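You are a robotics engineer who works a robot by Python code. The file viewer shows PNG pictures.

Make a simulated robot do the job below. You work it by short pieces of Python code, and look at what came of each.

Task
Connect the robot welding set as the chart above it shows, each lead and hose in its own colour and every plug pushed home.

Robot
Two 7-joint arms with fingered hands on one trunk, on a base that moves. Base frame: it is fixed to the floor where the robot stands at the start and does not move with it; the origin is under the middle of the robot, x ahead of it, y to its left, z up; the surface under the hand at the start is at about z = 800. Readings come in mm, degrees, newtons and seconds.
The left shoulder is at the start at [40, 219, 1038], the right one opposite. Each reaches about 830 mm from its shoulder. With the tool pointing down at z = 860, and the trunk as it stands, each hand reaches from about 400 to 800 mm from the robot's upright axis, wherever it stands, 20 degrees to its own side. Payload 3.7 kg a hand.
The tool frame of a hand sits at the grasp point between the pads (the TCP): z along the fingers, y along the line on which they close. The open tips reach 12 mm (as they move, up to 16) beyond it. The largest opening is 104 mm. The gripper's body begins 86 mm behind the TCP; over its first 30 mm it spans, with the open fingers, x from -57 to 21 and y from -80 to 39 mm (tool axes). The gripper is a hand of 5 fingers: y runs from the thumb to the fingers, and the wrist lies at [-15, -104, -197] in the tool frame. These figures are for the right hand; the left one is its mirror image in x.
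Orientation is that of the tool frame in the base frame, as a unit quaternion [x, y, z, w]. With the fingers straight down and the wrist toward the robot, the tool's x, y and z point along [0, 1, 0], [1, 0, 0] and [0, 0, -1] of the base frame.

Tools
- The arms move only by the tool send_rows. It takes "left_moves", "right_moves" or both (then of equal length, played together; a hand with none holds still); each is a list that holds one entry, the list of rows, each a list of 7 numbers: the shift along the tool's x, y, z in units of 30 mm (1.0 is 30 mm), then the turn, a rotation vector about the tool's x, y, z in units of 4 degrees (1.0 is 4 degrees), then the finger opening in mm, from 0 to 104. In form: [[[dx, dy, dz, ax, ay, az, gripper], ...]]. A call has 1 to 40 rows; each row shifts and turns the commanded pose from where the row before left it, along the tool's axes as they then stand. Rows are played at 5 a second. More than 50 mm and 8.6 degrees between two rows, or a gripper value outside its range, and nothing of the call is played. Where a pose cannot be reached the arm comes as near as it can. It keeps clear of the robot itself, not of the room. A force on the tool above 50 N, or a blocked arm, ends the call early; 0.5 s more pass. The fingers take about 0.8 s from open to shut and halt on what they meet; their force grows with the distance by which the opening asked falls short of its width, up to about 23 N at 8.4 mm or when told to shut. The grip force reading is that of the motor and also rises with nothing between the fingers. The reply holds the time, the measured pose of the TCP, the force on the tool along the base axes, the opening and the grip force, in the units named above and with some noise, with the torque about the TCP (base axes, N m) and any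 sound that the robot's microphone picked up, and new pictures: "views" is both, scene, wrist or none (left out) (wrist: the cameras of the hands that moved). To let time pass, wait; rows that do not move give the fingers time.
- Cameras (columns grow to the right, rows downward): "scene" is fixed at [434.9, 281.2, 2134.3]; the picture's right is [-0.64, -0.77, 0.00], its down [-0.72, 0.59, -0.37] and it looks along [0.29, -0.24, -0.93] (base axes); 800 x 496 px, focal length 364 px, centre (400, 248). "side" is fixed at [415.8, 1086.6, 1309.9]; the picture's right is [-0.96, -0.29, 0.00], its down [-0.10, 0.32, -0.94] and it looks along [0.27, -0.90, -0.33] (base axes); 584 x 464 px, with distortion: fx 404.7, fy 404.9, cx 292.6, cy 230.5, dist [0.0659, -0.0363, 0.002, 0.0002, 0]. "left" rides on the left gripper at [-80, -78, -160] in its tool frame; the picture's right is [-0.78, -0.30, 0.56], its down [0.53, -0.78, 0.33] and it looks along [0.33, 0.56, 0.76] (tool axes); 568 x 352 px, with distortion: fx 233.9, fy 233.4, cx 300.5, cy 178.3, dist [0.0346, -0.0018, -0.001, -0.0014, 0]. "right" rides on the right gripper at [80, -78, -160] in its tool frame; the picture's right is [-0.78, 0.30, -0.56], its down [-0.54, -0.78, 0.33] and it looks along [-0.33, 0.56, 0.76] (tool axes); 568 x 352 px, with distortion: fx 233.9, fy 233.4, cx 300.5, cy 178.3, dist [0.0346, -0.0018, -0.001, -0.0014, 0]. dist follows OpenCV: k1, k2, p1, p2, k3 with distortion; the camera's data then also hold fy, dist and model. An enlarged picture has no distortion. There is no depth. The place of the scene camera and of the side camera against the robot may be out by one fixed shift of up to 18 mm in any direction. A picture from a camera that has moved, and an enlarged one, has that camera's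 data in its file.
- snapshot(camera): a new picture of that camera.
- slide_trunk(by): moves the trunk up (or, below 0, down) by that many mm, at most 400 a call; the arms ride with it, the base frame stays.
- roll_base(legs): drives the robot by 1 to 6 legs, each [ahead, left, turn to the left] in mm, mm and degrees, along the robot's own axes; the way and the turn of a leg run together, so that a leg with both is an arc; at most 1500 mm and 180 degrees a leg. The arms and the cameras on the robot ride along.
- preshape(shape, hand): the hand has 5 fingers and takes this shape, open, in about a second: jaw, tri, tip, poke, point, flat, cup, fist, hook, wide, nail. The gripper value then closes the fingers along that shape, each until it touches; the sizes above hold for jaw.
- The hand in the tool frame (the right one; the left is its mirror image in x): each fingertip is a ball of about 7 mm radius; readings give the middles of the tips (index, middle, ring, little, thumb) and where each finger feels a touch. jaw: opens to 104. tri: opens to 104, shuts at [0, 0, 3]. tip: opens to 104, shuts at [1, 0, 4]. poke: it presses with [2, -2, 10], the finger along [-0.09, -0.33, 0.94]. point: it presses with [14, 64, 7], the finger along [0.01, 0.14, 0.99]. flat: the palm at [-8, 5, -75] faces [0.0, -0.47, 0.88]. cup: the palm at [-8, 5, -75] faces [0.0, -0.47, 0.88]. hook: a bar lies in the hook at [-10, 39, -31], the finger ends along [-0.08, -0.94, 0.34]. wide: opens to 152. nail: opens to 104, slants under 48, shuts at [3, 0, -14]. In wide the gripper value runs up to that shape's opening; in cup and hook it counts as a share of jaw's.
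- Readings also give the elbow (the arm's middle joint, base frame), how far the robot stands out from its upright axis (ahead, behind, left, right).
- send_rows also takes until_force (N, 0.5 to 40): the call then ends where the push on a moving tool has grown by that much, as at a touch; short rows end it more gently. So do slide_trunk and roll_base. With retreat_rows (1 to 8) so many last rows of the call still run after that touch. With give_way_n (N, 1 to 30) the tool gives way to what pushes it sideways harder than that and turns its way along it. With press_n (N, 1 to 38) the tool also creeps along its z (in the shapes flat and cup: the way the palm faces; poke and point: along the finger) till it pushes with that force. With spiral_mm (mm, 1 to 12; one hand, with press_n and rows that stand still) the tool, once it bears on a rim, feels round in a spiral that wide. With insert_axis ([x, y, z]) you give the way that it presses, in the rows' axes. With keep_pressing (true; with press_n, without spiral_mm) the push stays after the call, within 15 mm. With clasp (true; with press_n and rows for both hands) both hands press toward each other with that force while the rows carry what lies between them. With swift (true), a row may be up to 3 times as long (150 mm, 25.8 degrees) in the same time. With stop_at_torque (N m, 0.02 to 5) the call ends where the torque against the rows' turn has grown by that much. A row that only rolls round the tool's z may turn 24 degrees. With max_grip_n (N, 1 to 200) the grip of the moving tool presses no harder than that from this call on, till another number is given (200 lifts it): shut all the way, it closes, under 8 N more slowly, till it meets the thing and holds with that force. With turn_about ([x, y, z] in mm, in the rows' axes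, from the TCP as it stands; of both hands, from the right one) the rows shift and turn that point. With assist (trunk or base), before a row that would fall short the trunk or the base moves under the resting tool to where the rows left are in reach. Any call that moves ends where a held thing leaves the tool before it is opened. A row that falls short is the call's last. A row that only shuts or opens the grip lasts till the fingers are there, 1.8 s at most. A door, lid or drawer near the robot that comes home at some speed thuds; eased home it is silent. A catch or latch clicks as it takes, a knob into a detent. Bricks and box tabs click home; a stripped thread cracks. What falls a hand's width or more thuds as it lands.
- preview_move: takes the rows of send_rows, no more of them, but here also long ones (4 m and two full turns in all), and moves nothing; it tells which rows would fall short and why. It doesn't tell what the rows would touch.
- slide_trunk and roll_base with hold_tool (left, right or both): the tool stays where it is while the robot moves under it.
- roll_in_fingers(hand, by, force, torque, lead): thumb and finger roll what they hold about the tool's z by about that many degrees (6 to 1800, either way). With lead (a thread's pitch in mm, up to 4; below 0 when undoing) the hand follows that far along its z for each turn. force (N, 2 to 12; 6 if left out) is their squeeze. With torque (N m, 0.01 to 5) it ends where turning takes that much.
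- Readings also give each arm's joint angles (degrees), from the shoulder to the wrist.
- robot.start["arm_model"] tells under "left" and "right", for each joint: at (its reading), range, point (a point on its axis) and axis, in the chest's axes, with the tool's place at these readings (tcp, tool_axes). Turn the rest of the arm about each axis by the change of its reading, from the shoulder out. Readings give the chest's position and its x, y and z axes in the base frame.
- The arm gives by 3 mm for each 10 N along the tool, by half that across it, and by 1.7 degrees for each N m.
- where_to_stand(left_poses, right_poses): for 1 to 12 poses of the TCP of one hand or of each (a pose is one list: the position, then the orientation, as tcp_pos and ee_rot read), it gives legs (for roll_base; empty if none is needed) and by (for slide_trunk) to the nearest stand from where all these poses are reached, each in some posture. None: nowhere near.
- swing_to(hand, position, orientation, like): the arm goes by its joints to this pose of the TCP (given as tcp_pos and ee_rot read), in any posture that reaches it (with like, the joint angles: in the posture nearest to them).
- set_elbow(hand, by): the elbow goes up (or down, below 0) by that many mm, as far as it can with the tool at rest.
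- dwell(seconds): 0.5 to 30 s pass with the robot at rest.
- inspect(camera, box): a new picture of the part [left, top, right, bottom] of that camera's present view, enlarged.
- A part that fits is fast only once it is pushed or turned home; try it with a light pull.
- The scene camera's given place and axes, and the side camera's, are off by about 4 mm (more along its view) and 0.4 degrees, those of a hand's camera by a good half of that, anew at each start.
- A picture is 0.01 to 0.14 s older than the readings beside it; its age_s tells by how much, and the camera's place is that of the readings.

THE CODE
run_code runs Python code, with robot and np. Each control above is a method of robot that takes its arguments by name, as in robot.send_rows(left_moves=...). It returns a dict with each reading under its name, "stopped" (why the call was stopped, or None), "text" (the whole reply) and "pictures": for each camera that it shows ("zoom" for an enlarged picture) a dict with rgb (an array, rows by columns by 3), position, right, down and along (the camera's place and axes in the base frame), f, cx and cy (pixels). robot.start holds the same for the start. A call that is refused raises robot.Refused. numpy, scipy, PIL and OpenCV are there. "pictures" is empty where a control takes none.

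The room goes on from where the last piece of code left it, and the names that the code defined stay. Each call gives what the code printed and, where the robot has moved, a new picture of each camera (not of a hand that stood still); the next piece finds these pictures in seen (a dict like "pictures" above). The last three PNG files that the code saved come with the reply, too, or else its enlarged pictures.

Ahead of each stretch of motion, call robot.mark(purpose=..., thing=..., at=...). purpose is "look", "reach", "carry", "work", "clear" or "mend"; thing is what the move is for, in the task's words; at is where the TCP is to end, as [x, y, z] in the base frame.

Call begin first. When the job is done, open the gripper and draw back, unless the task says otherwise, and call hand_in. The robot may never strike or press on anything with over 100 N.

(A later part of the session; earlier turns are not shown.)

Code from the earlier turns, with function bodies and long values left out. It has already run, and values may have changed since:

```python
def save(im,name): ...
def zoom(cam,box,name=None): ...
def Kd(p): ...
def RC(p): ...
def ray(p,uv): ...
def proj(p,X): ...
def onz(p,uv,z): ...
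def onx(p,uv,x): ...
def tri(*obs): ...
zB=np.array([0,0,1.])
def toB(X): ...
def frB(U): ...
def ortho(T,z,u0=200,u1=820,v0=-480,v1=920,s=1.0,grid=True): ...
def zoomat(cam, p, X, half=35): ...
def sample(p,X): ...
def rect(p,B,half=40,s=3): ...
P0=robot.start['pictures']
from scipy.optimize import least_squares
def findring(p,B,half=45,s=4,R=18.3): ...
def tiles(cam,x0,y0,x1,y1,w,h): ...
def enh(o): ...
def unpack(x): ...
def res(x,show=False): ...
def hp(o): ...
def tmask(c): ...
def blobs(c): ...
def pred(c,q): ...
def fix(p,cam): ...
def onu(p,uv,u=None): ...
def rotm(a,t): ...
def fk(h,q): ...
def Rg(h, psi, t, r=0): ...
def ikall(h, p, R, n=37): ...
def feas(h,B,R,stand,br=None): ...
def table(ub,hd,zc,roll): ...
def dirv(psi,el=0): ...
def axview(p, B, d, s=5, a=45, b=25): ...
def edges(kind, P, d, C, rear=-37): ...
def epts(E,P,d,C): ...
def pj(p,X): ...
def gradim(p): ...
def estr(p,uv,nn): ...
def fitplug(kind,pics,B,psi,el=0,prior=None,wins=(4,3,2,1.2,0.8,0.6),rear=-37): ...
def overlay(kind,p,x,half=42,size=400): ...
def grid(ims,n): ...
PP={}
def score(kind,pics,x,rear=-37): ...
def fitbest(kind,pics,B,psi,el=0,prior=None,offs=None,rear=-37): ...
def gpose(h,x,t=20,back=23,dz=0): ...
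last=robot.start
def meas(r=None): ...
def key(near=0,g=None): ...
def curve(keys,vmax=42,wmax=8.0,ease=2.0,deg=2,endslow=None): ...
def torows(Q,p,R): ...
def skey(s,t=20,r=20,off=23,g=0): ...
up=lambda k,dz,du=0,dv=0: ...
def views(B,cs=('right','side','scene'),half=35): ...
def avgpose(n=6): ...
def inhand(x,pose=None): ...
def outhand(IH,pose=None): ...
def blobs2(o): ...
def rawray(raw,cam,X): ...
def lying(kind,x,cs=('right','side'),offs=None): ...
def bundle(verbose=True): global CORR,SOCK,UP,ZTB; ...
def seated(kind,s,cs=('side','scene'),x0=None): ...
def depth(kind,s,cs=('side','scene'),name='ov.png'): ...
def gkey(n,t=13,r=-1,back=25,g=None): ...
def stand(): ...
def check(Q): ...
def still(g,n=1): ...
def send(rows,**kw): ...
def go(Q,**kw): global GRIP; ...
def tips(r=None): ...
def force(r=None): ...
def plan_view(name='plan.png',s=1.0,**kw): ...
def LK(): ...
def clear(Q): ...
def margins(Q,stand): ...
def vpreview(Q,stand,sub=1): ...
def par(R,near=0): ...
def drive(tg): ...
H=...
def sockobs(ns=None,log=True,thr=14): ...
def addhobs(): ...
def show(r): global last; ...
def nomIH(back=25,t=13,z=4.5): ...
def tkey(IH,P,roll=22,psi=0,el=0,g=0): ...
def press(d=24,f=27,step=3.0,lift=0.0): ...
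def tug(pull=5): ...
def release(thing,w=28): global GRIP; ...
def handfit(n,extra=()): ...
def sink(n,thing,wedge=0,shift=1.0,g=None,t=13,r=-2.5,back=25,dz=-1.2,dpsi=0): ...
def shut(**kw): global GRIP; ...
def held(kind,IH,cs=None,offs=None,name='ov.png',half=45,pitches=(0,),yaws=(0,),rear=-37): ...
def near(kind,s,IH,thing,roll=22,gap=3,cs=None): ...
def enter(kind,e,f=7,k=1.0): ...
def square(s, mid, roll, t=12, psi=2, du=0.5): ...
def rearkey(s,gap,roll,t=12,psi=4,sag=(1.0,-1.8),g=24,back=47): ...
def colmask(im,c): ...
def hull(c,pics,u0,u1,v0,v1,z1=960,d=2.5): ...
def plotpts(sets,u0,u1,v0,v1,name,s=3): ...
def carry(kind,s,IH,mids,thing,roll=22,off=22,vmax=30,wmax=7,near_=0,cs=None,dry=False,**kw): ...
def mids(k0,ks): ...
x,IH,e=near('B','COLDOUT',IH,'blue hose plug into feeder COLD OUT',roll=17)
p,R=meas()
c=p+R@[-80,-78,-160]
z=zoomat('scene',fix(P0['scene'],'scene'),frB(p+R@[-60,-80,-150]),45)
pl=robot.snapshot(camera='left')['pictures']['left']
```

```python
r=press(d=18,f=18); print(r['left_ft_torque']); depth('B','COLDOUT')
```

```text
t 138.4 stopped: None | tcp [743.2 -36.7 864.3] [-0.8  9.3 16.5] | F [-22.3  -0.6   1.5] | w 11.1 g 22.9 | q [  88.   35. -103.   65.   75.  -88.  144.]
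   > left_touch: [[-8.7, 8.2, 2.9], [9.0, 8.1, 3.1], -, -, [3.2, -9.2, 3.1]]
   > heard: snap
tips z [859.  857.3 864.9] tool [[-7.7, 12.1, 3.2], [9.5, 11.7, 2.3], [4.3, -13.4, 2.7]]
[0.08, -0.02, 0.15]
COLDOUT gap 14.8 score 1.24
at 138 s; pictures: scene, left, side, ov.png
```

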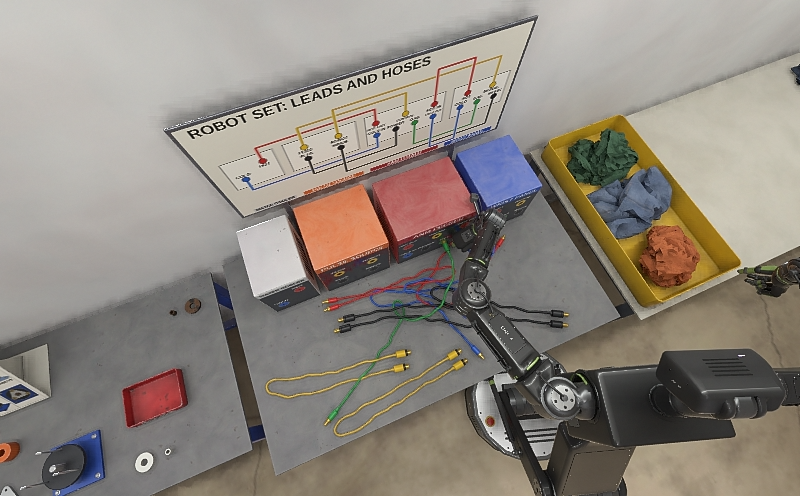

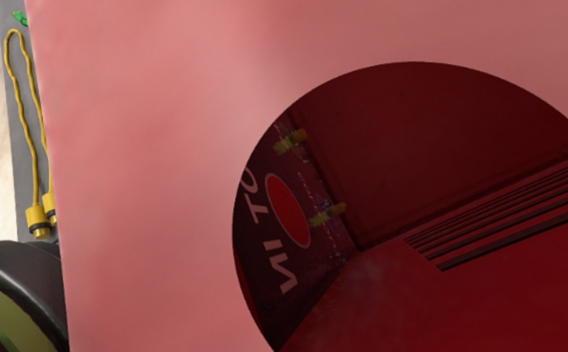

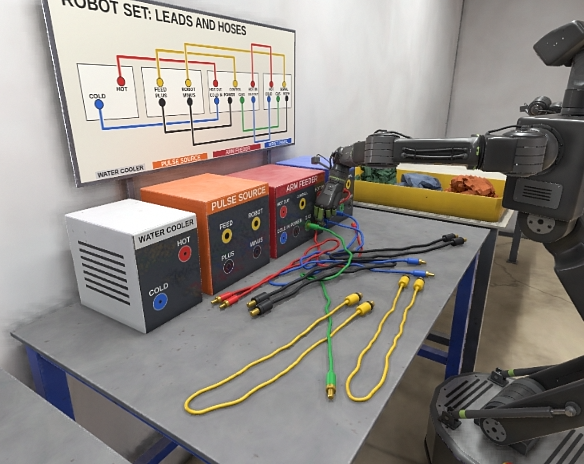

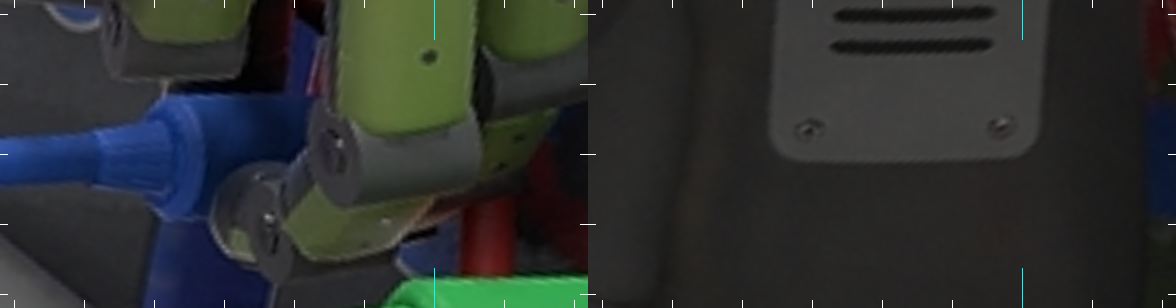

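```python
r=tug(4)
if force()[0]>1: release('blue hose plug',26)
zs=fix(zoom('side',[290,175,400,262],'s'),'side')
zl=fix(zoom('left',[130,150,370,300],'l'),'left')
```

```text
t 139.5 stopped: None | tcp [740.8 -36.8 863.6] [-1.1 10.4 16.6] | F [ 4.5 -2.6  1.4] | w 10.7 g 23.2 | q [  89.   37. -103.   69.   74.  -88.  147.]
   > left_touch: [[-8.9, 8.1, 4.6], [9.5, 7.6, 2.7], -, -, [0.8, -8.8, 3.0]]
t 141.8 stopped: None | tcp [738.8 -38.2 865.2] [-1.4 10.5 16.4] | F [-3.6 -2.2  0.9] | w 26.6 g 0.1 | q [  89.   37. -103.   69.   74.  -88.  147.]
   > left_mean force: [-2.37, -1.21, 0.48]
at 142 s; pictures: scene, left, side, s.png, l.png
```

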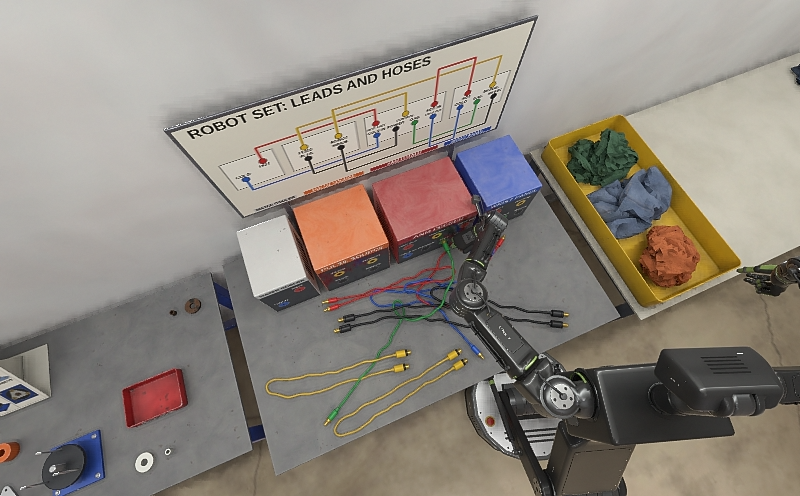

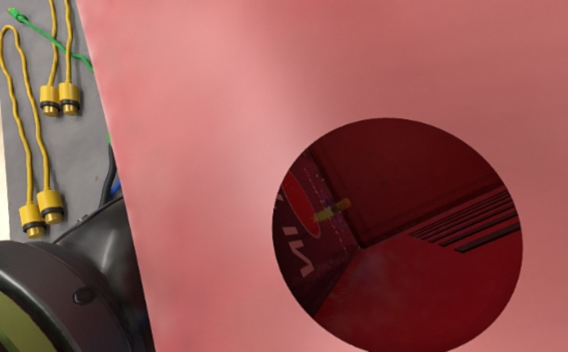

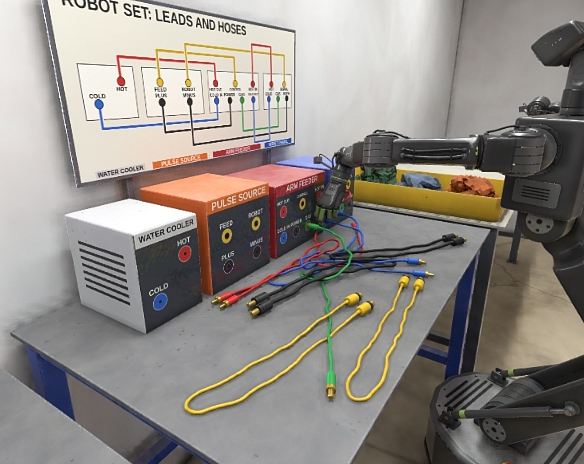

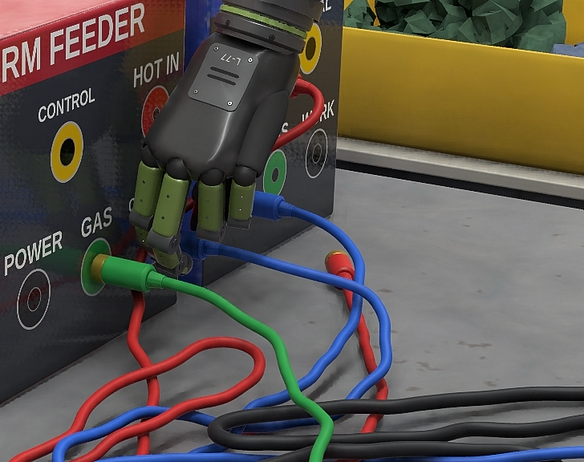

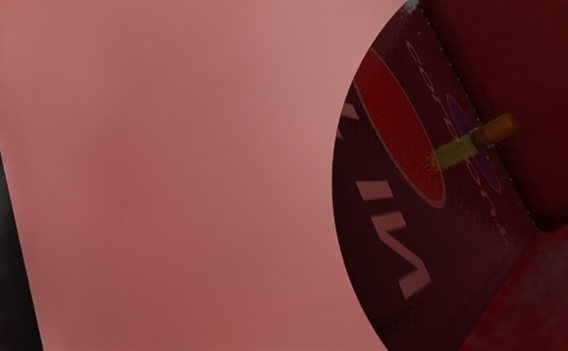

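```python
k0=key(0,g=26); hv=np.array([585,-135,865,-66,13,-2.5,20.])
a=up(k0,42,-10,10); b=np.array([660,-50,925,-20,13,12,22]); c=np.array([600,-115,905,-58,13,0,20])
Q=curve([k0,a,b,c,hv])
if check(Q):
    robot.mark(purpose='reach',thing='red hose',at=frB([640,-100,812]).tolist()); go(Q)
    depth('B','COLDOUT',name=None)
    TLn=[fix(p,'left') for p in tiles('left',160,40,520,300,114,70)]
    Tn=[fix(p,'scene') for p in tiles('scene',400,190,560,330,136,84)]
    kw=dict(u0=505,u1=775,v0=-255,v1=75,s=2.0)
    save(np.hstack([ortho(TLn,804,**kw),ortho(Tn,804,**kw)]),'o.png'); zs=fix(zoom('side',[290,175,400,262],'s'),'side')
```

```text
12 rows; clear (12.4, 0, 7) margin 23 [25, 23, 24, 27, 28, 24] | every row is in reach
t 144.9 stopped: None | tcp [ 581.3 -133.5  865.6] [-66.2  13.3  -2.1] | F [-0.5 -0.   0.2] | w 21.2 g 0.0 | q [  93.   41. -114.  121.   41.  -86.  136.]
COLDOUT gap 1.6 score 3.46
at 145 s; pictures: scene, left, side, o.png, s.png
```

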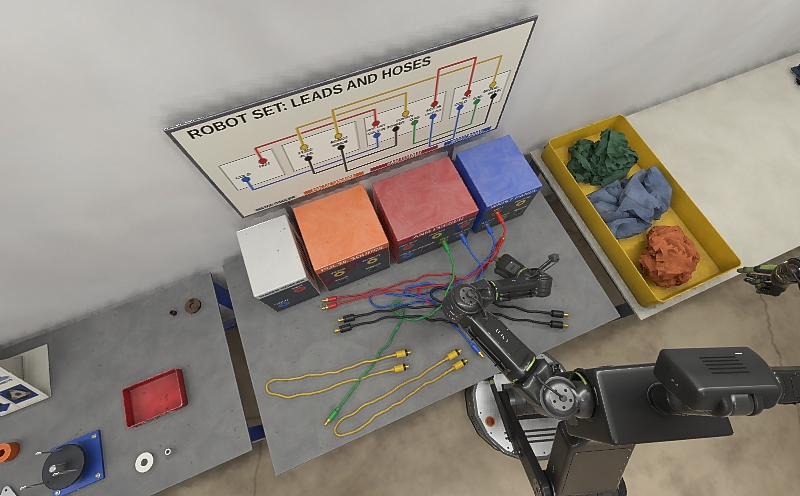

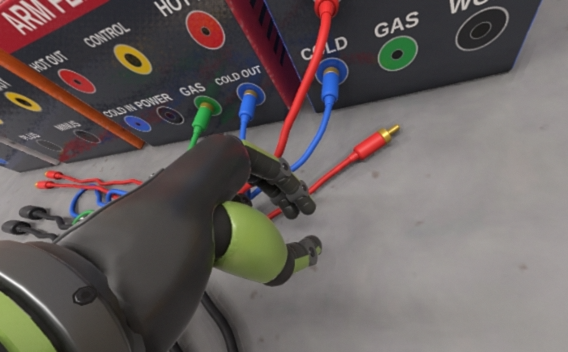

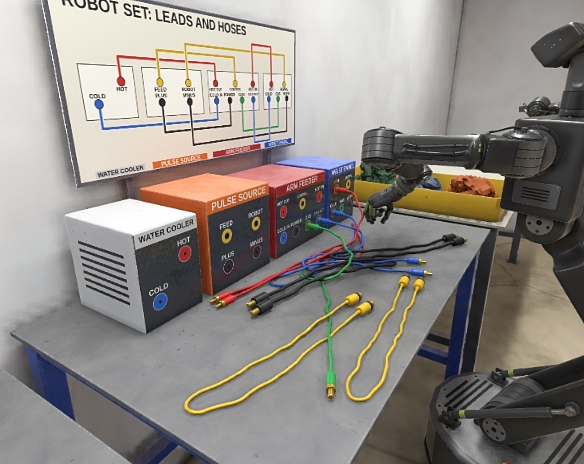

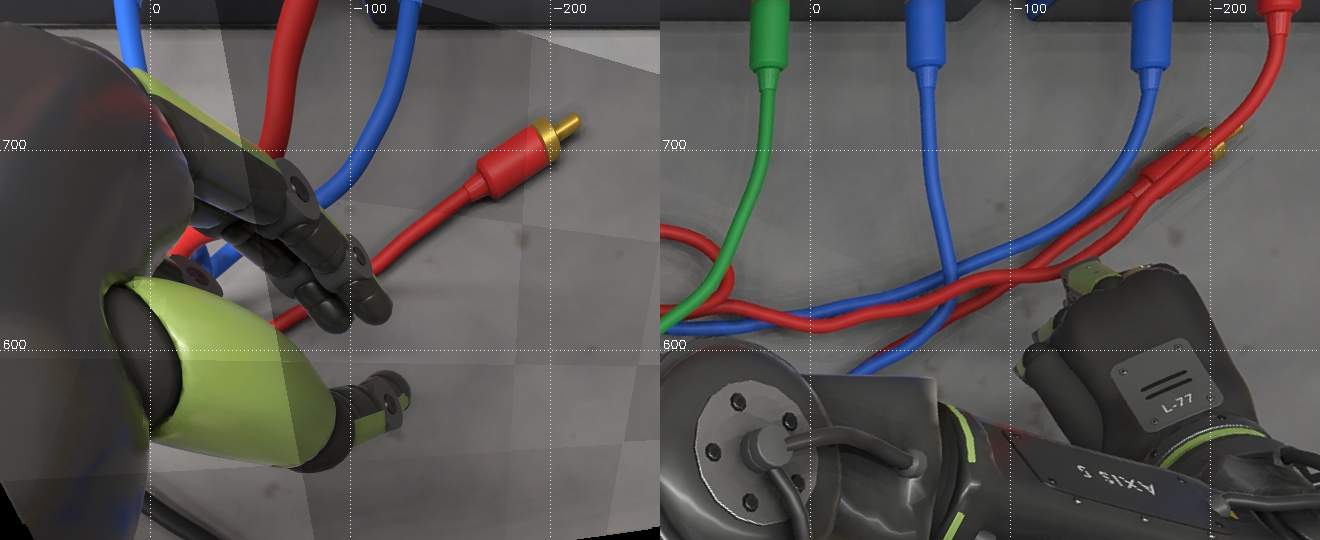

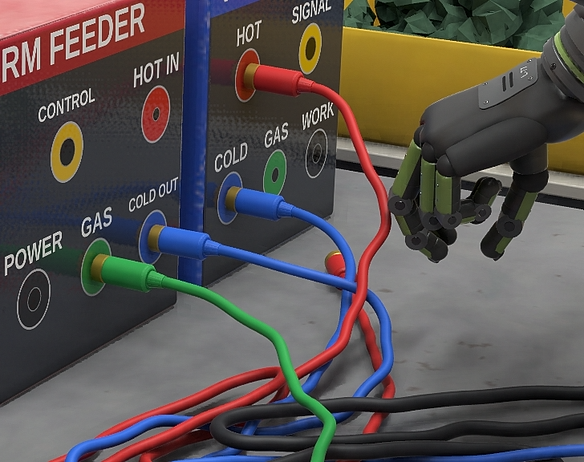

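```python
pk=np.array([653,-131,811.5,-60,11,-2.5,20.]); k0=key(-62,g=20)
a=np.array([590,-150,826,-63,12,-2.5,20.]); b=up(pk,13,-8,-2); c=up(pk,12)
Q=curve([k0,a,b,c,pk],vmax=16,ease=1.5)
if check(Q):
    robot.mark(purpose='mend',thing='red hose',at=frB(pk[:3]).tolist()); go(Q); tips()
    zl=fix(zoom('left',[220,130,420,270],'l'),'left'); zs=fix(zoom('side',[290,175,400,262],'s'),'side')
```

```text
9 rows; clear (69.8, 8, 7) margin 24 [24, 28, 30, 33, 34] | every row is in reach
t 147.2 stopped: None | tcp [ 651.6 -131.1  812.5] [-59.9  11.2  -3. ] | F [-5.7 -0.8  4.9] | w 20.7 g 0.0 | q [  88.   35. -116.  101.   41.  -78.  134.]
   > left_touch: [-, -, -, -, [6.3, -20.1, 10.3]]
tips z [812.  808.9 808.9] tool [[-9.4, 16.3, 3.2], [7.5, 16.1, 3.0], [-1.2, -18.1, 3.0]]
at 147 s; pictures: scene, left, side, l.png, s.png
```

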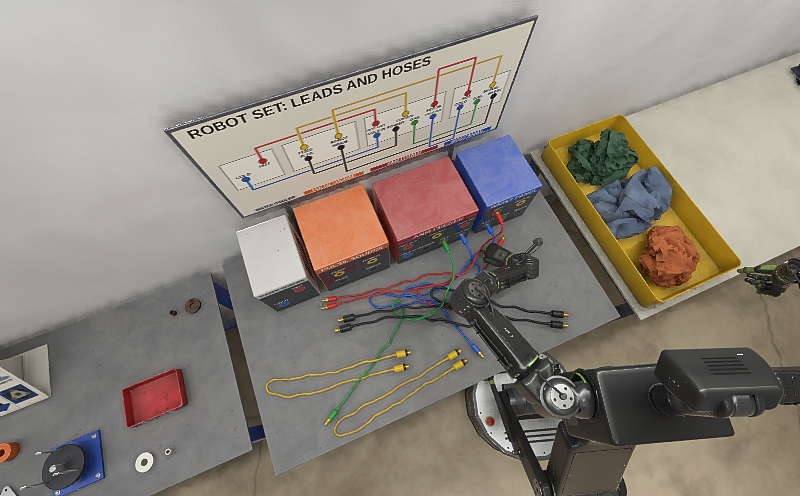

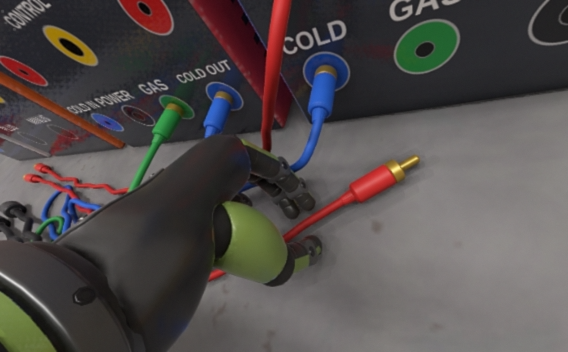

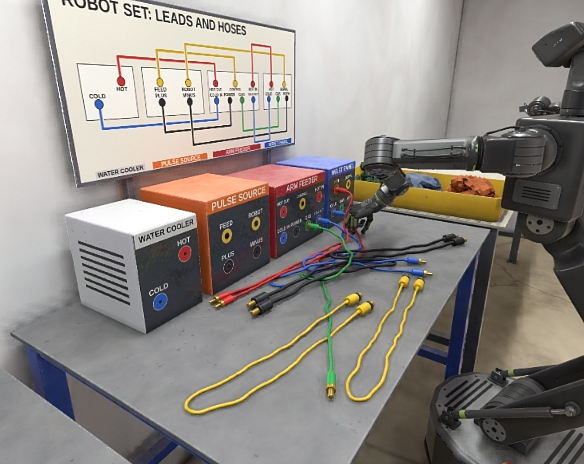

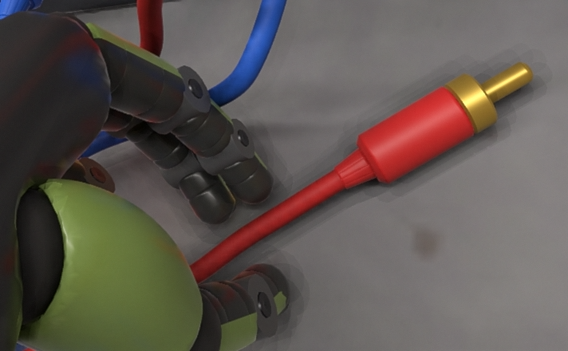

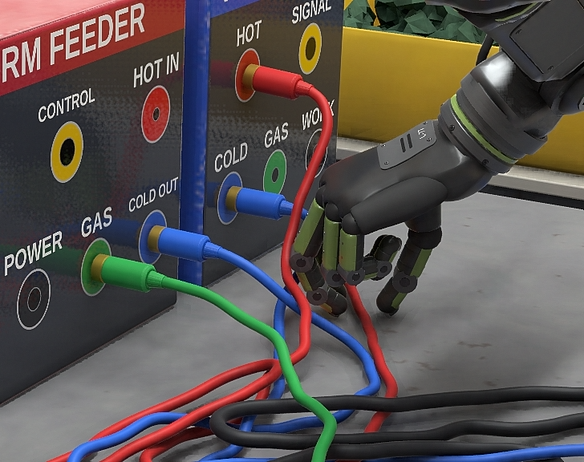

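```python
r=show(send(still(0,1),max_grip_n=6)); GRIP=0; tips()
k0=key(-60,g=0); e_=np.array([545,-118,813,-68,11,-2.5,0.]); m=np.array([585,-140,813,-65,11,-2.5,0.])
Q=curve([k0,m,e_],vmax=16,ease=1.5)
robot.mark(purpose='mend',thing='red hose',at=frB(e_[:3]).tolist())
if check(Q): go(Q); tips()
zl=fix(zoom('left',[220,130,420,270],'l'),'left'); zs=fix(zoom('side',[290,175,420,278],'s'),'side')
```

```text
t 147.9 stopped: None | tcp [ 652.8 -130.4  813. ] [-59.9  11.1  -3.2] | F [-5.4 -0.4  5.1] | w 7.5 g 0.0 | q [  87.   35. -116.  100.   41.  -78.  134.]
   > left_mean force: [-5.69, 1.13, 5.4]
tips z [811.6 809.1 810. ] tool [[-8.1, 8.9, 3.5], [9.4, 6.8, 2.5], [0.2, -11.0, 2.4]]
9 rows; clear (75.0, 0, 7) margin 20 [34, 32, 29, 24, 20] | every row is in reach
t 150.3 stopped: None | tcp [ 549.6 -118.4  815.9] [-67.6  11.   -2. ] | F [ 1.9 -2.3  5.5] | w 0.0 g 6.0 | q [  87.   41. -118.  123.   34.  -87.  141.]
   > left_touch: [-, [12.0, 3.7, 12.4], -, -, -]
tips z [813.9 809.3 811.3] tool [[-8.9, 4.9, 3.9], [8.4, 3.6, 5.2], [0.4, -11.3, 4.2]]
at 150 s; pictures: scene, left, side, l.png, s.png
```

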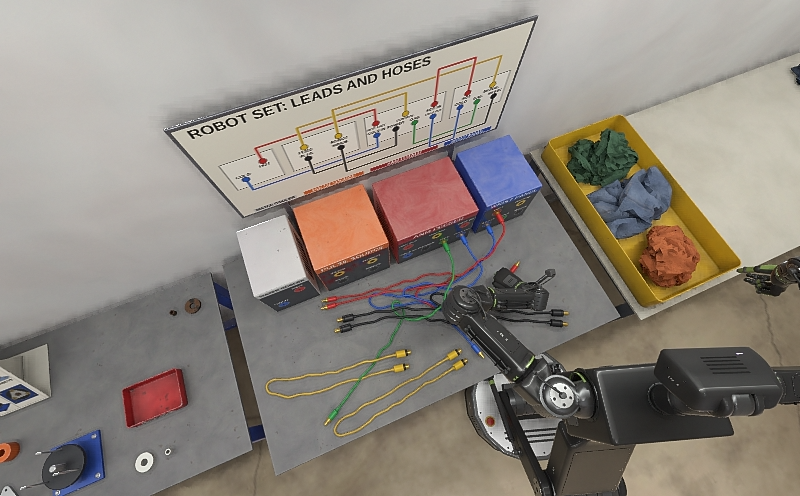

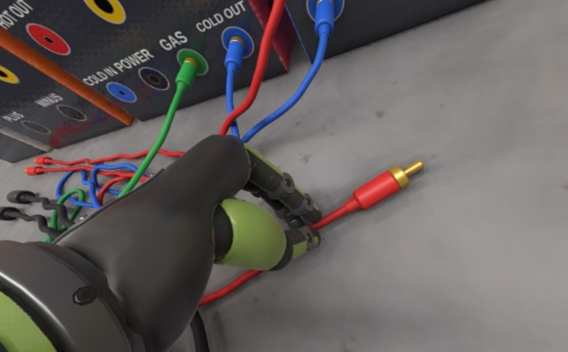

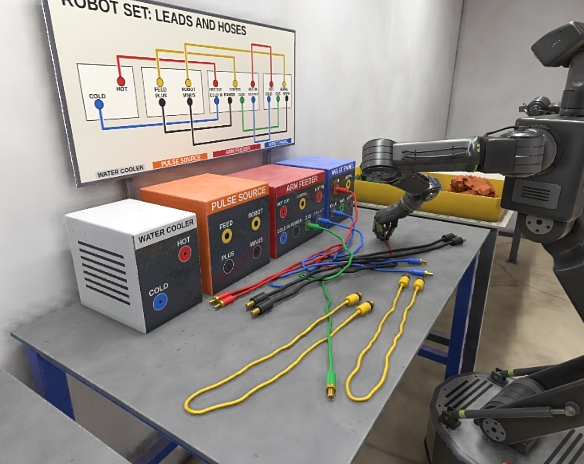

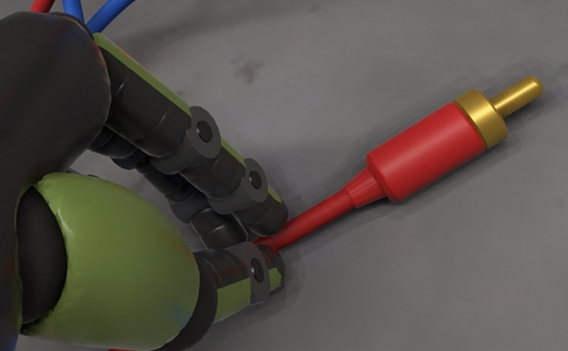

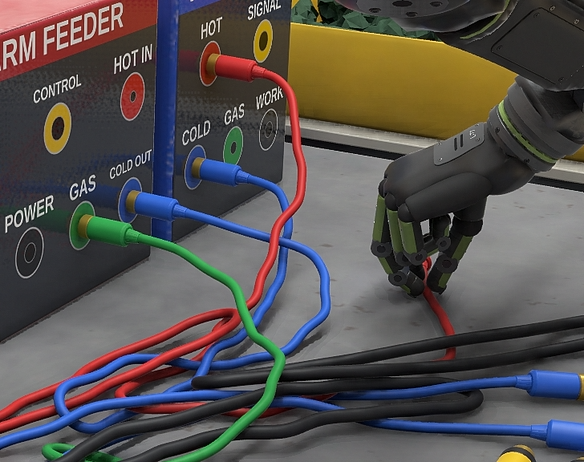

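```python
pl=fix(robot.snapshot(camera='left')['pictures']['left'],'left'); a=toB(onz(pl,(403,176),808.5)); b=toB(onz(pl,(360,200),808.5))
PP['RB2']=np.array([*a,np.degrees(np.arctan2(*(a-b)[1::-1])),0]); handfit('RB2')
g=gkey('RB2',t=15,r=-2.5,g=27,back=26); g[2]-=0.2
k0=key(-65,g=27); k0[2]-=2.5; robot.mark(purpose='reach',thing='red hose plug',at=frB(g[:3]).tolist())
Q=np.vstack([[up(k0,3),up(k0,5),up(k0,5)],curve([up(k0,5),up(k0,14),up(g,18),g],vmax=14,ease=1.5)])
r=show(send(torows(Q,k0[:3],meas()[1]),max_grip_n=200)); GRIP=27; tips(); print(g)
handfit('RB2')
```

```text
RB2 was [ 583.1 -197.1  808.5  -63.9    0. ] now [ 584.7 -196.8  808.4  -62.8    1.7] (88, 88) 2.99
t 152.7 stopped: None | tcp [ 568.7 -173.5  813.8] [-63.1  15.2  -2.2] | F [-0.4  1.3  8.8] | w 27.9 g 0.1 | q [  84.   31. -115.  114.   35.  -87.  146.]
   > left_touch: [-, [12.8, 18.7, 11.3], -, -, [6.2, -23.2, 11.0]]
tips z [812.7 809.5 809.6] tool [[-10.0, 20.1, 4.7], [8.3, 20.9, 3.0], [0.1, -22.3, 3.4]]
[ 572.8 -173.7  810.3  -62.8   15.    -2.5   27. ]
RB2 was [ 584.7 -196.8  808.4  -62.8    1.7] now [ 583.1 -195.8  808.5  -64.5   -0.1] (66, 70) 1.64
at 153 s; pictures: scene, left, side, ov.png
```

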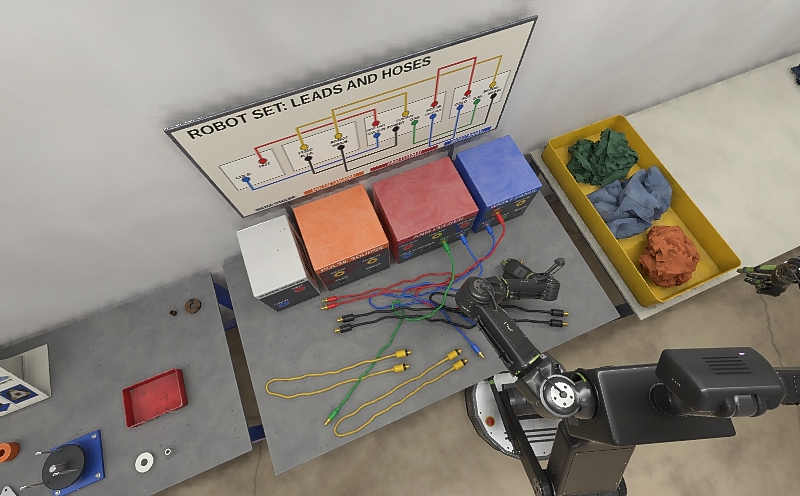

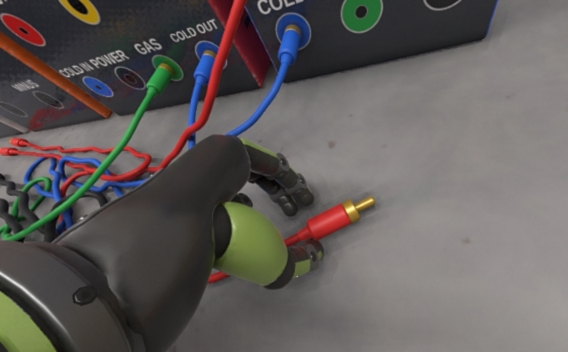

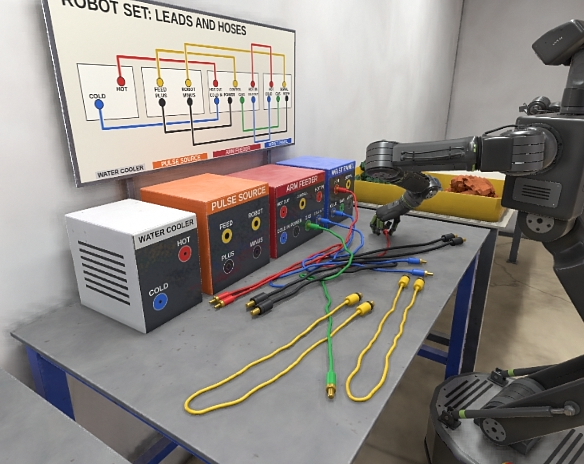

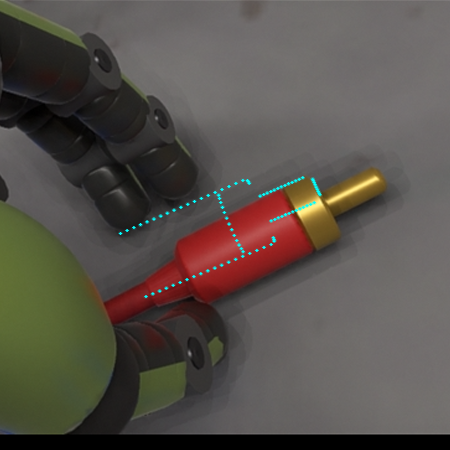

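```python
x=PP['RB2'].copy(); x[:3]+=18*dirv(x[3])+6*dirv(x[3]-90); PP['RB2']=x; handfit('RB2')
g=gkey('RB2',t=15,r=-2.5,g=27,back=26); g[2]-=0.2
k0=key(-65,g=27); k0[2]-=3.5; robot.mark(purpose='reach',thing='red hose plug',at=frB(g[:3]).tolist())
Q=curve([k0,up(k0,9),up(g,9),g],vmax=10,ease=1)
r=show(send(torows(Q,k0[:3],meas()[1]))); tips(); print(g)
xo=PP['RB2'].copy(); handfit('RB2'); I=inhand(PP['RB2']); print(I)
if abs(abs(I[0][0])-25.5)<3 and abs(I[0][1])<4.5 and force()[2]>1.5:
    shut(); x,IH,V=held('R',I,cs=('left',),offs=[(0,0,0),(0,3,0),(0,-3,0)],name='ov0.png')
```

```text
RB2 was [ 585.4 -214.7  808.5  -64.5   -0.1] now [ 584.7 -212.4  808.4  -60.5   -0.1] (90, 92) 2.99
t 154.3 stopped: None | tcp [ 572.7 -189.3  813.3] [-60.5  14.9  -2.7] | F [-0.4  0.9  6.8] | w 27.2 g 0.1 | q [  83.   28. -113.  110.   38.  -90.  147.]
   > left_touch: [-, [13.7, 18.1, 10.6], -, -, [5.5, -23.3, 11.2]]
tips z [812.3 808.3 810.5] tool [[-10.0, 20.1, 4.7], [8.1, 19.4, 4.0], [-1.7, -20.2, 2.4]]
[ 571.9 -189.8  810.3  -60.5   15.    -2.5   27. ]
RB2 was [ 584.7 -212.4  808.4  -60.5   -0.1] now [ 584.6 -213.3  808.4  -60.    -0.9] (87, 92) 2.97
(array([-24.6,  -1.6,  11.5]), array([-1. ,  0. ,  0.3]))
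t 155.4 stopped: None | tcp [ 574.8 -188.4  814.2] [-60.4  15.   -2.8] | F [2.5 1.9 8.5] | w 10.8 g 16.0 | q [  83.   28. -113.  110.   37.  -90.  147.]
   > left_mean force: [0.36, 0.85, 7.9]
   > left_touch: [-, [10.6, 9.3, 10.8], -, -, [2.1, -14.1, 6.5]]
tips z [813.5 808.8 809.3] tool [[-9.4, 12.2, 3.8], [8.1, 10.7, 4.0], [-0.6, -18.1, 4.3]]
held [ 585.2 -213.5  808.2  -59.7   -0.8] (85, 89) 2.79 in hand [-24.5  -3.7  12.6] pitch 15.8 yaw 0.7 mid [ 0.  -4.   5.6]
at 155 s; pictures: scene, left, side, ov.png, ov0.png
```

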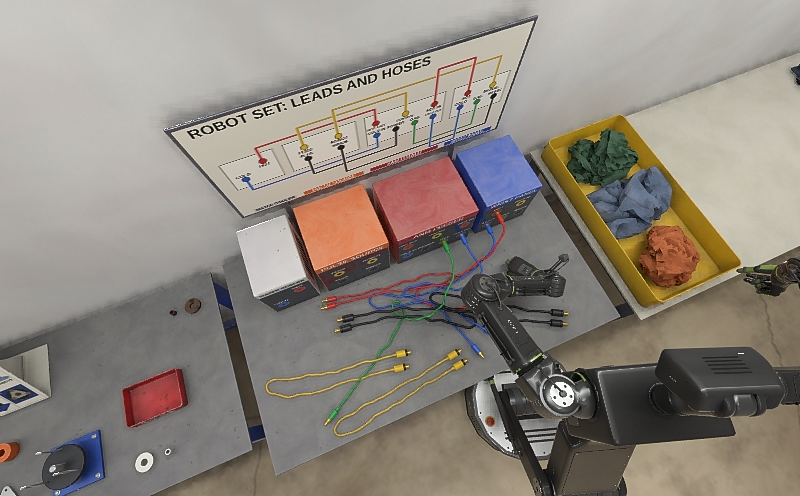

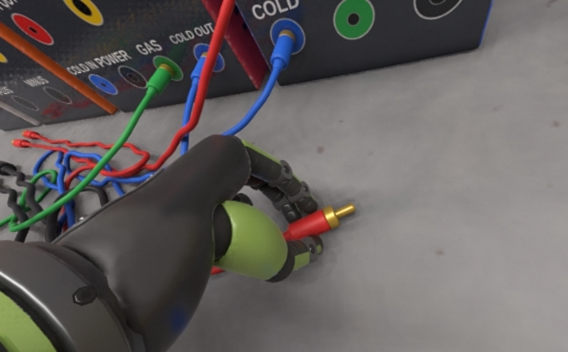

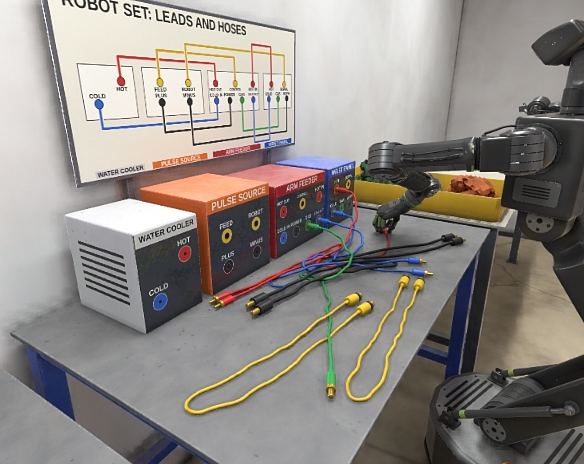

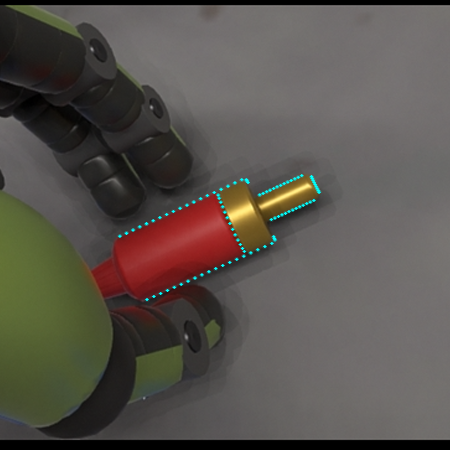

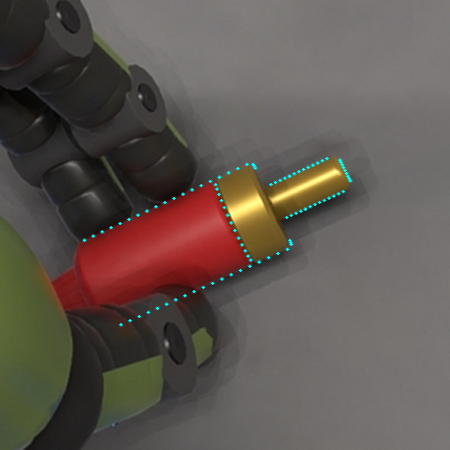

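```python
r=show(send(still(0,2))); tips()
x,IH,V=held('R',IH,cs=('left',),offs=[(0,0,0),(0,3,0),(0,-3,0)],name='ov0.png')
IH=(IH[0]+[0,1.5,-1.5],nomIH(25,11)[1])
def mids(k0,ks):
    a=up(k0,70,15,-10); a[4]+=10; b=np.array([655,-130,975,-45,30,8,0]); c=up(ks,35,-15,-15); c[3]=-15; c[4]+=8; return [a,b,c]
x,IH,V=carry('R','HOTIN',IH,mids,'red hose plug',roll=18,near_=-60,vmax=30,off=18)
```

```text
t 156.3 stopped: None | tcp [ 574.1 -188.7  812.8] [-60.4  15.   -2.8] | F [1.3 1.1 7.5] | w 9.8 g 22.6 | q [  83.   27. -113.  110.   37.  -90.  147.]
   > left_mean force: [1.69, 0.83, 7.16]
   > left_touch: [[-8.9, 6.9, 5.7], [9.7, 8.2, 5.1], -, -, [0.5, -10.5, 2.5]]
tips z [812.5 808.1 809.1] tool [[-10.2, 10.6, 3.6], [7.6, 11.7, 3.4], [0.3, -13.5, 3.1]]
held [ 586.5 -213.   808.3  -61.7   -1. ] (83, 86) 2.76 in hand [-25.2  -1.4  11.3] pitch 15.9 yaw -1.3 mid [ 0.  -0.8  4.1]
17 rows; clear (-5.5, 16, 7) margin 19 [23, 24, 24, 26, 25, 23, 21, 19, 28] | every row is in reach
path clearance (46.5, 15, 7) home clearance (4.5, 0, 7)
t 160.0 stopped: None | tcp [703.2 -37.1 946.9] [ 0.  10.8 17.8] | F [-0.   0.1  0. ] | w 9.7 g 16.6 | q [  95.   43.  -96.   83.   76. -100.  152.]
   > left_touch: [[-8.3, 6.4, 3.8], [7.6, 7.1, 3.0], -, -, [-0.6, -10.6, 4.7]]
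tips z [941.4 938.6 948.5] tool [[-8.8, 10.8, 4.0], [8.5, 10.4, 3.9], [-0.4, -14.8, 3.2]]
aim [703.8 -36.5 949.1   0.   11.   18.    0. ]
held [730.1 -41.2 940.7  -1.7  -3.5] (157, 176) 2.02 in hand [-25.1  -2.   12.1] pitch 14.6 yaw -0.5 mid [ 0.  -1.8  5.6]
at 160 s; pictures: scene, left, side, ov0.png, ov.png
```

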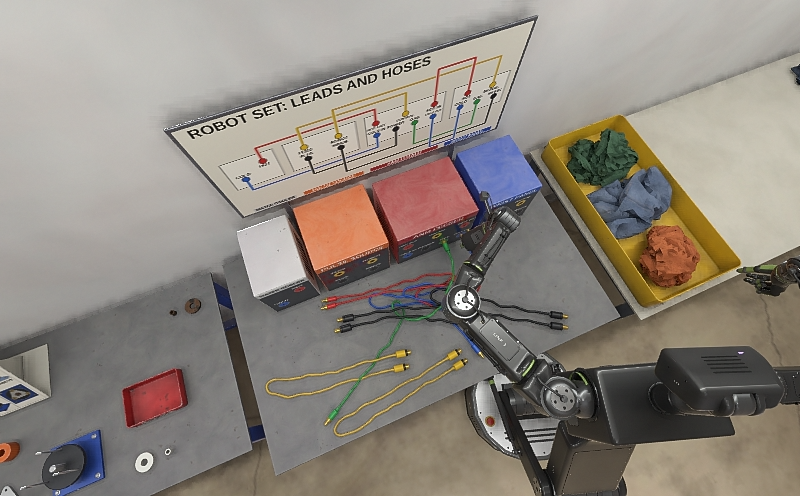

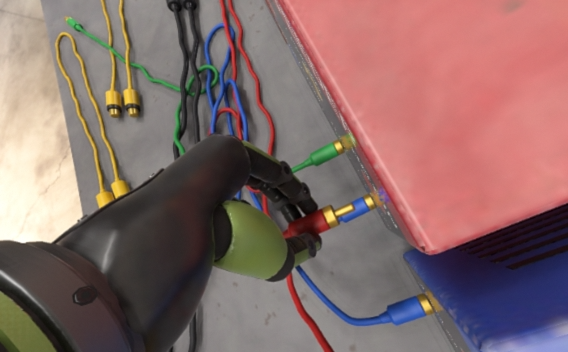

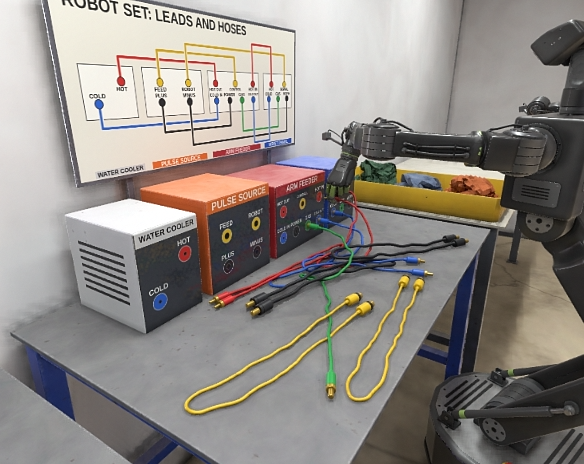

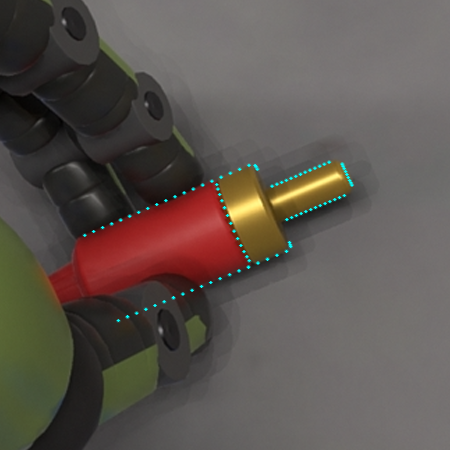

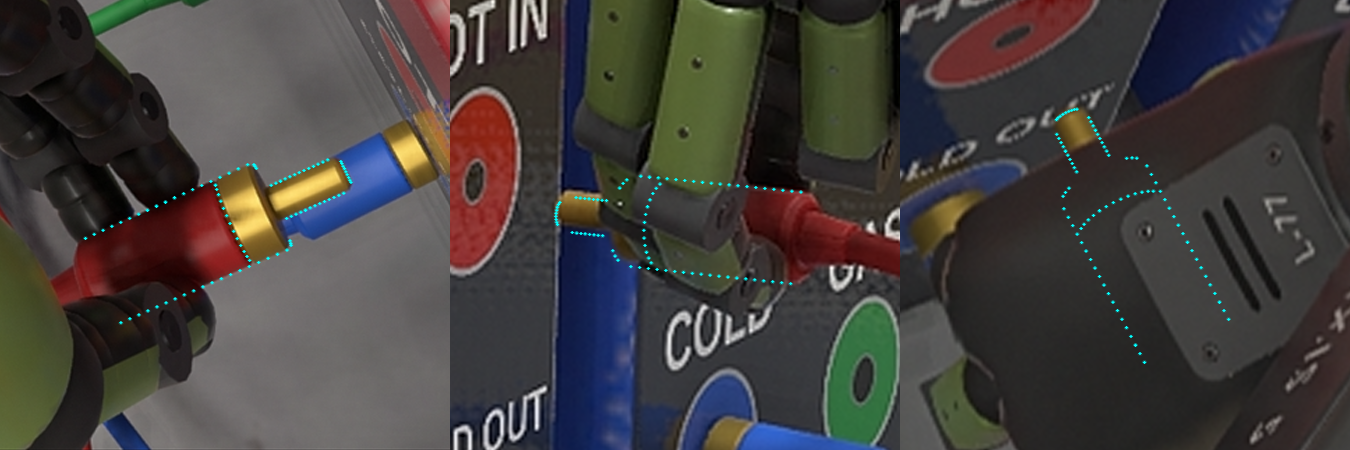

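```python
def fitplug(kind,pics,B,psi,el=0,prior=None,wins=(4,3,2,1.2,0.8,0.6),rear=-37,free=False):
    x=np.array([*B,psi,el,0,0,0],float); xi=x.copy(); ish=[free and p.get('cam') in('left','right') for p in pics]
    Pof=lambda x,h:frB(x[:3]+(x[5:8] if h else 0))
    for win in wins:
        Ms=[]
        for p,h in zip(pics,ish):
            P,d=Pof(x,h),frB(dirv(x[3],x[4])); C=p['position']; E=edges(kind,P,d,C,rear); X,T=epts(E,P,d,C)
            uv=pj(p,X); t=pj(p,X+T*0.2)-uv; t/=np.linalg.norm(t,axis=1)[:,None]; nn=np.stack([-t[:,1],t[:,0]],1)
            sc_=p['f']/np.linalg.norm(P-C); ks=np.linspace(-win*sc_,win*sc_,41)
            g=estr(p,uv[:,None]+ks[None,:,None]*nn[:,None],nn); gw=g*np.exp(-0.5*(ks/(win*sc_*1.2))**2)
            j=gw.argmax(1); gm=g[np.arange(len(j)),j]; ok=(j>0)&(j<40)&(gm>0.8)
            w=np.sqrt(np.clip(gm[ok]/5,0,1))*np.where(E[ok,0]>0.5,1.4,1.0)
            if ok.sum()>2: Ms.append((p,h,E[ok],uv[ok]+ks[j[ok],None]*nn[ok],nn[ok],sc_,w))
        def f(x):
            d=frB(dirv(x[3],x[4])); r=[np.zeros(1)]
            for p,h,E,q,nn,sc_,w in Ms: r.append(((pj(p,epts(E,Pof(x,h),d,p['position'])[0])-q)*nn).sum(1)/sc_*w/max(0.35,win/4))
            return np.concatenate(r)
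        def ff(x):
            r=f(x); r=np.sign(r)*np.sqrt(np.log1p(r*r)); y=x[:5].copy(); y[:3]+=x[5:8]
            return np.concatenate([r,(x-xi)/np.array([15,15,15,20,20,.6,.6,.6]),prior(y) if prior else []])
        x=least_squares(ff,x).x
    r=f(x); fitplug.off=x[5:8]; return x[:5],(int((np.abs(r)<1).sum()),len(r))
def held(kind,IH,cs=None,offs=None,name='ov.png',half=45,pitches=(0,),yaws=(0,),rear=-37):
    cs=cs or (H,'side','scene'); xp=outhand(IH); V=views(xp[:3]-8*dirv(xp[3],xp[4]),cs=cs,half=38); pose=meas()
    T=np.array(last[H+'_fingertips'])[[0,1,4]]; ym=((T[0,1]+T[1,1])/2+T[2,1])/2
    def pr(x):
        P,d=inhand(x,pose); c=P-d*P[0]/d[0]; return [(c[1]-ym)/0.7,(c[2]-4)/1.2]
    best=None; sh=lambda x,c,o:x+np.r_[o if c==H else np.zeros(3),0,0]
    for dp in pitches:
      for dy in yaws:
        for o in offs or [(0,0,0),(3,0,0),(-3,0,0)]:
          el=xp[4]+dp; ps=xp[3]+dy; P=xp[:3]-25*dirv(xp[3],xp[4])+(25+o[0])*dirv(ps,el)+o[1]*dirv(ps+90)+o[2]*zB
          x,q=fitplug(kind,list(V.values()),P,ps,el,prior=pr,rear=rear,free=len(V)>1); o_=fitplug.off.copy()
          s_=np.mean([score(kind,[V[c]],sh(x,c,o_),rear) for c in V])
          if best is None or s_>best[2]: best=(x,q,round(float(s_),2),o_)
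    x,q,s_,o_=best
    P,d=inhand(x,pose); print('held',x,q,s_,'hand off',o_,'in hand',P,'pitch %.1f yaw %.1f'%(np.degrees(np.arctan2(d[2],abs(d[0]))),np.degrees(np.arcsin(d[1]))),'mid',P-d*P[0]/d[0])
    save(grid([overlay(kind,V[c],sh(x,c,o_),half=half,size=450) for c in V],len(V)),name); return x,(P,d),V
x,IH,V=held('R',IH,offs=[(0,0,0),(0,0,2)],name='ov0.png')
x,IH,e=near('R','HOTIN',IH,'red hose plug into feeder HOT IN',roll=18)
```

```text
held [729.7 -40.8 941.7  -1.7  -2. ] (164, 180) 2.02 hand off [ 0.5 -0.4 -0.6] in hand [-24.9  -2.   10.9] pitch 13.3 yaw -1.0 mid [ 0.  -1.5  5.1]
aim [718.5 -34.9 948.8   1.1  12.9  18.    0. ] clearance in (21.0, 0, 7) home (7.0, 0, 7)
t 160.9 stopped: None | tcp [719.8 -35.5 948.3] [ 1.  12.9 17.9] | F [ 0.8  0.9 -0.6] | w 9.7 g 16.1 | q [ 94.  42. -96.  80.  74. -98. 152.]
   > left_touch: [[-8.2, 6.7, 4.7], [7.9, 7.7, 3.1], -, -, [-0.7, -10.0, 4.6]]
tips z [943.1 939.7 950. ] tool [[-8.8, 10.8, 4.0], [8.5, 10.4, 3.9], [-0.4, -14.8, 3.2]]
held [746.2 -38.4 944.   -0.5   0.2] (176, 187) 2.03 hand off [-0.1  0.2 -0.1] in hand [-24.5  -1.9  10.8] pitch 13.2 yaw -1.4 mid [ 0.  -1.3  5.1]
tip - socket [-2.2 -0.6 -0.5]
at 161 s; pictures: scene, left, side, ov0.png, ov.png
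```

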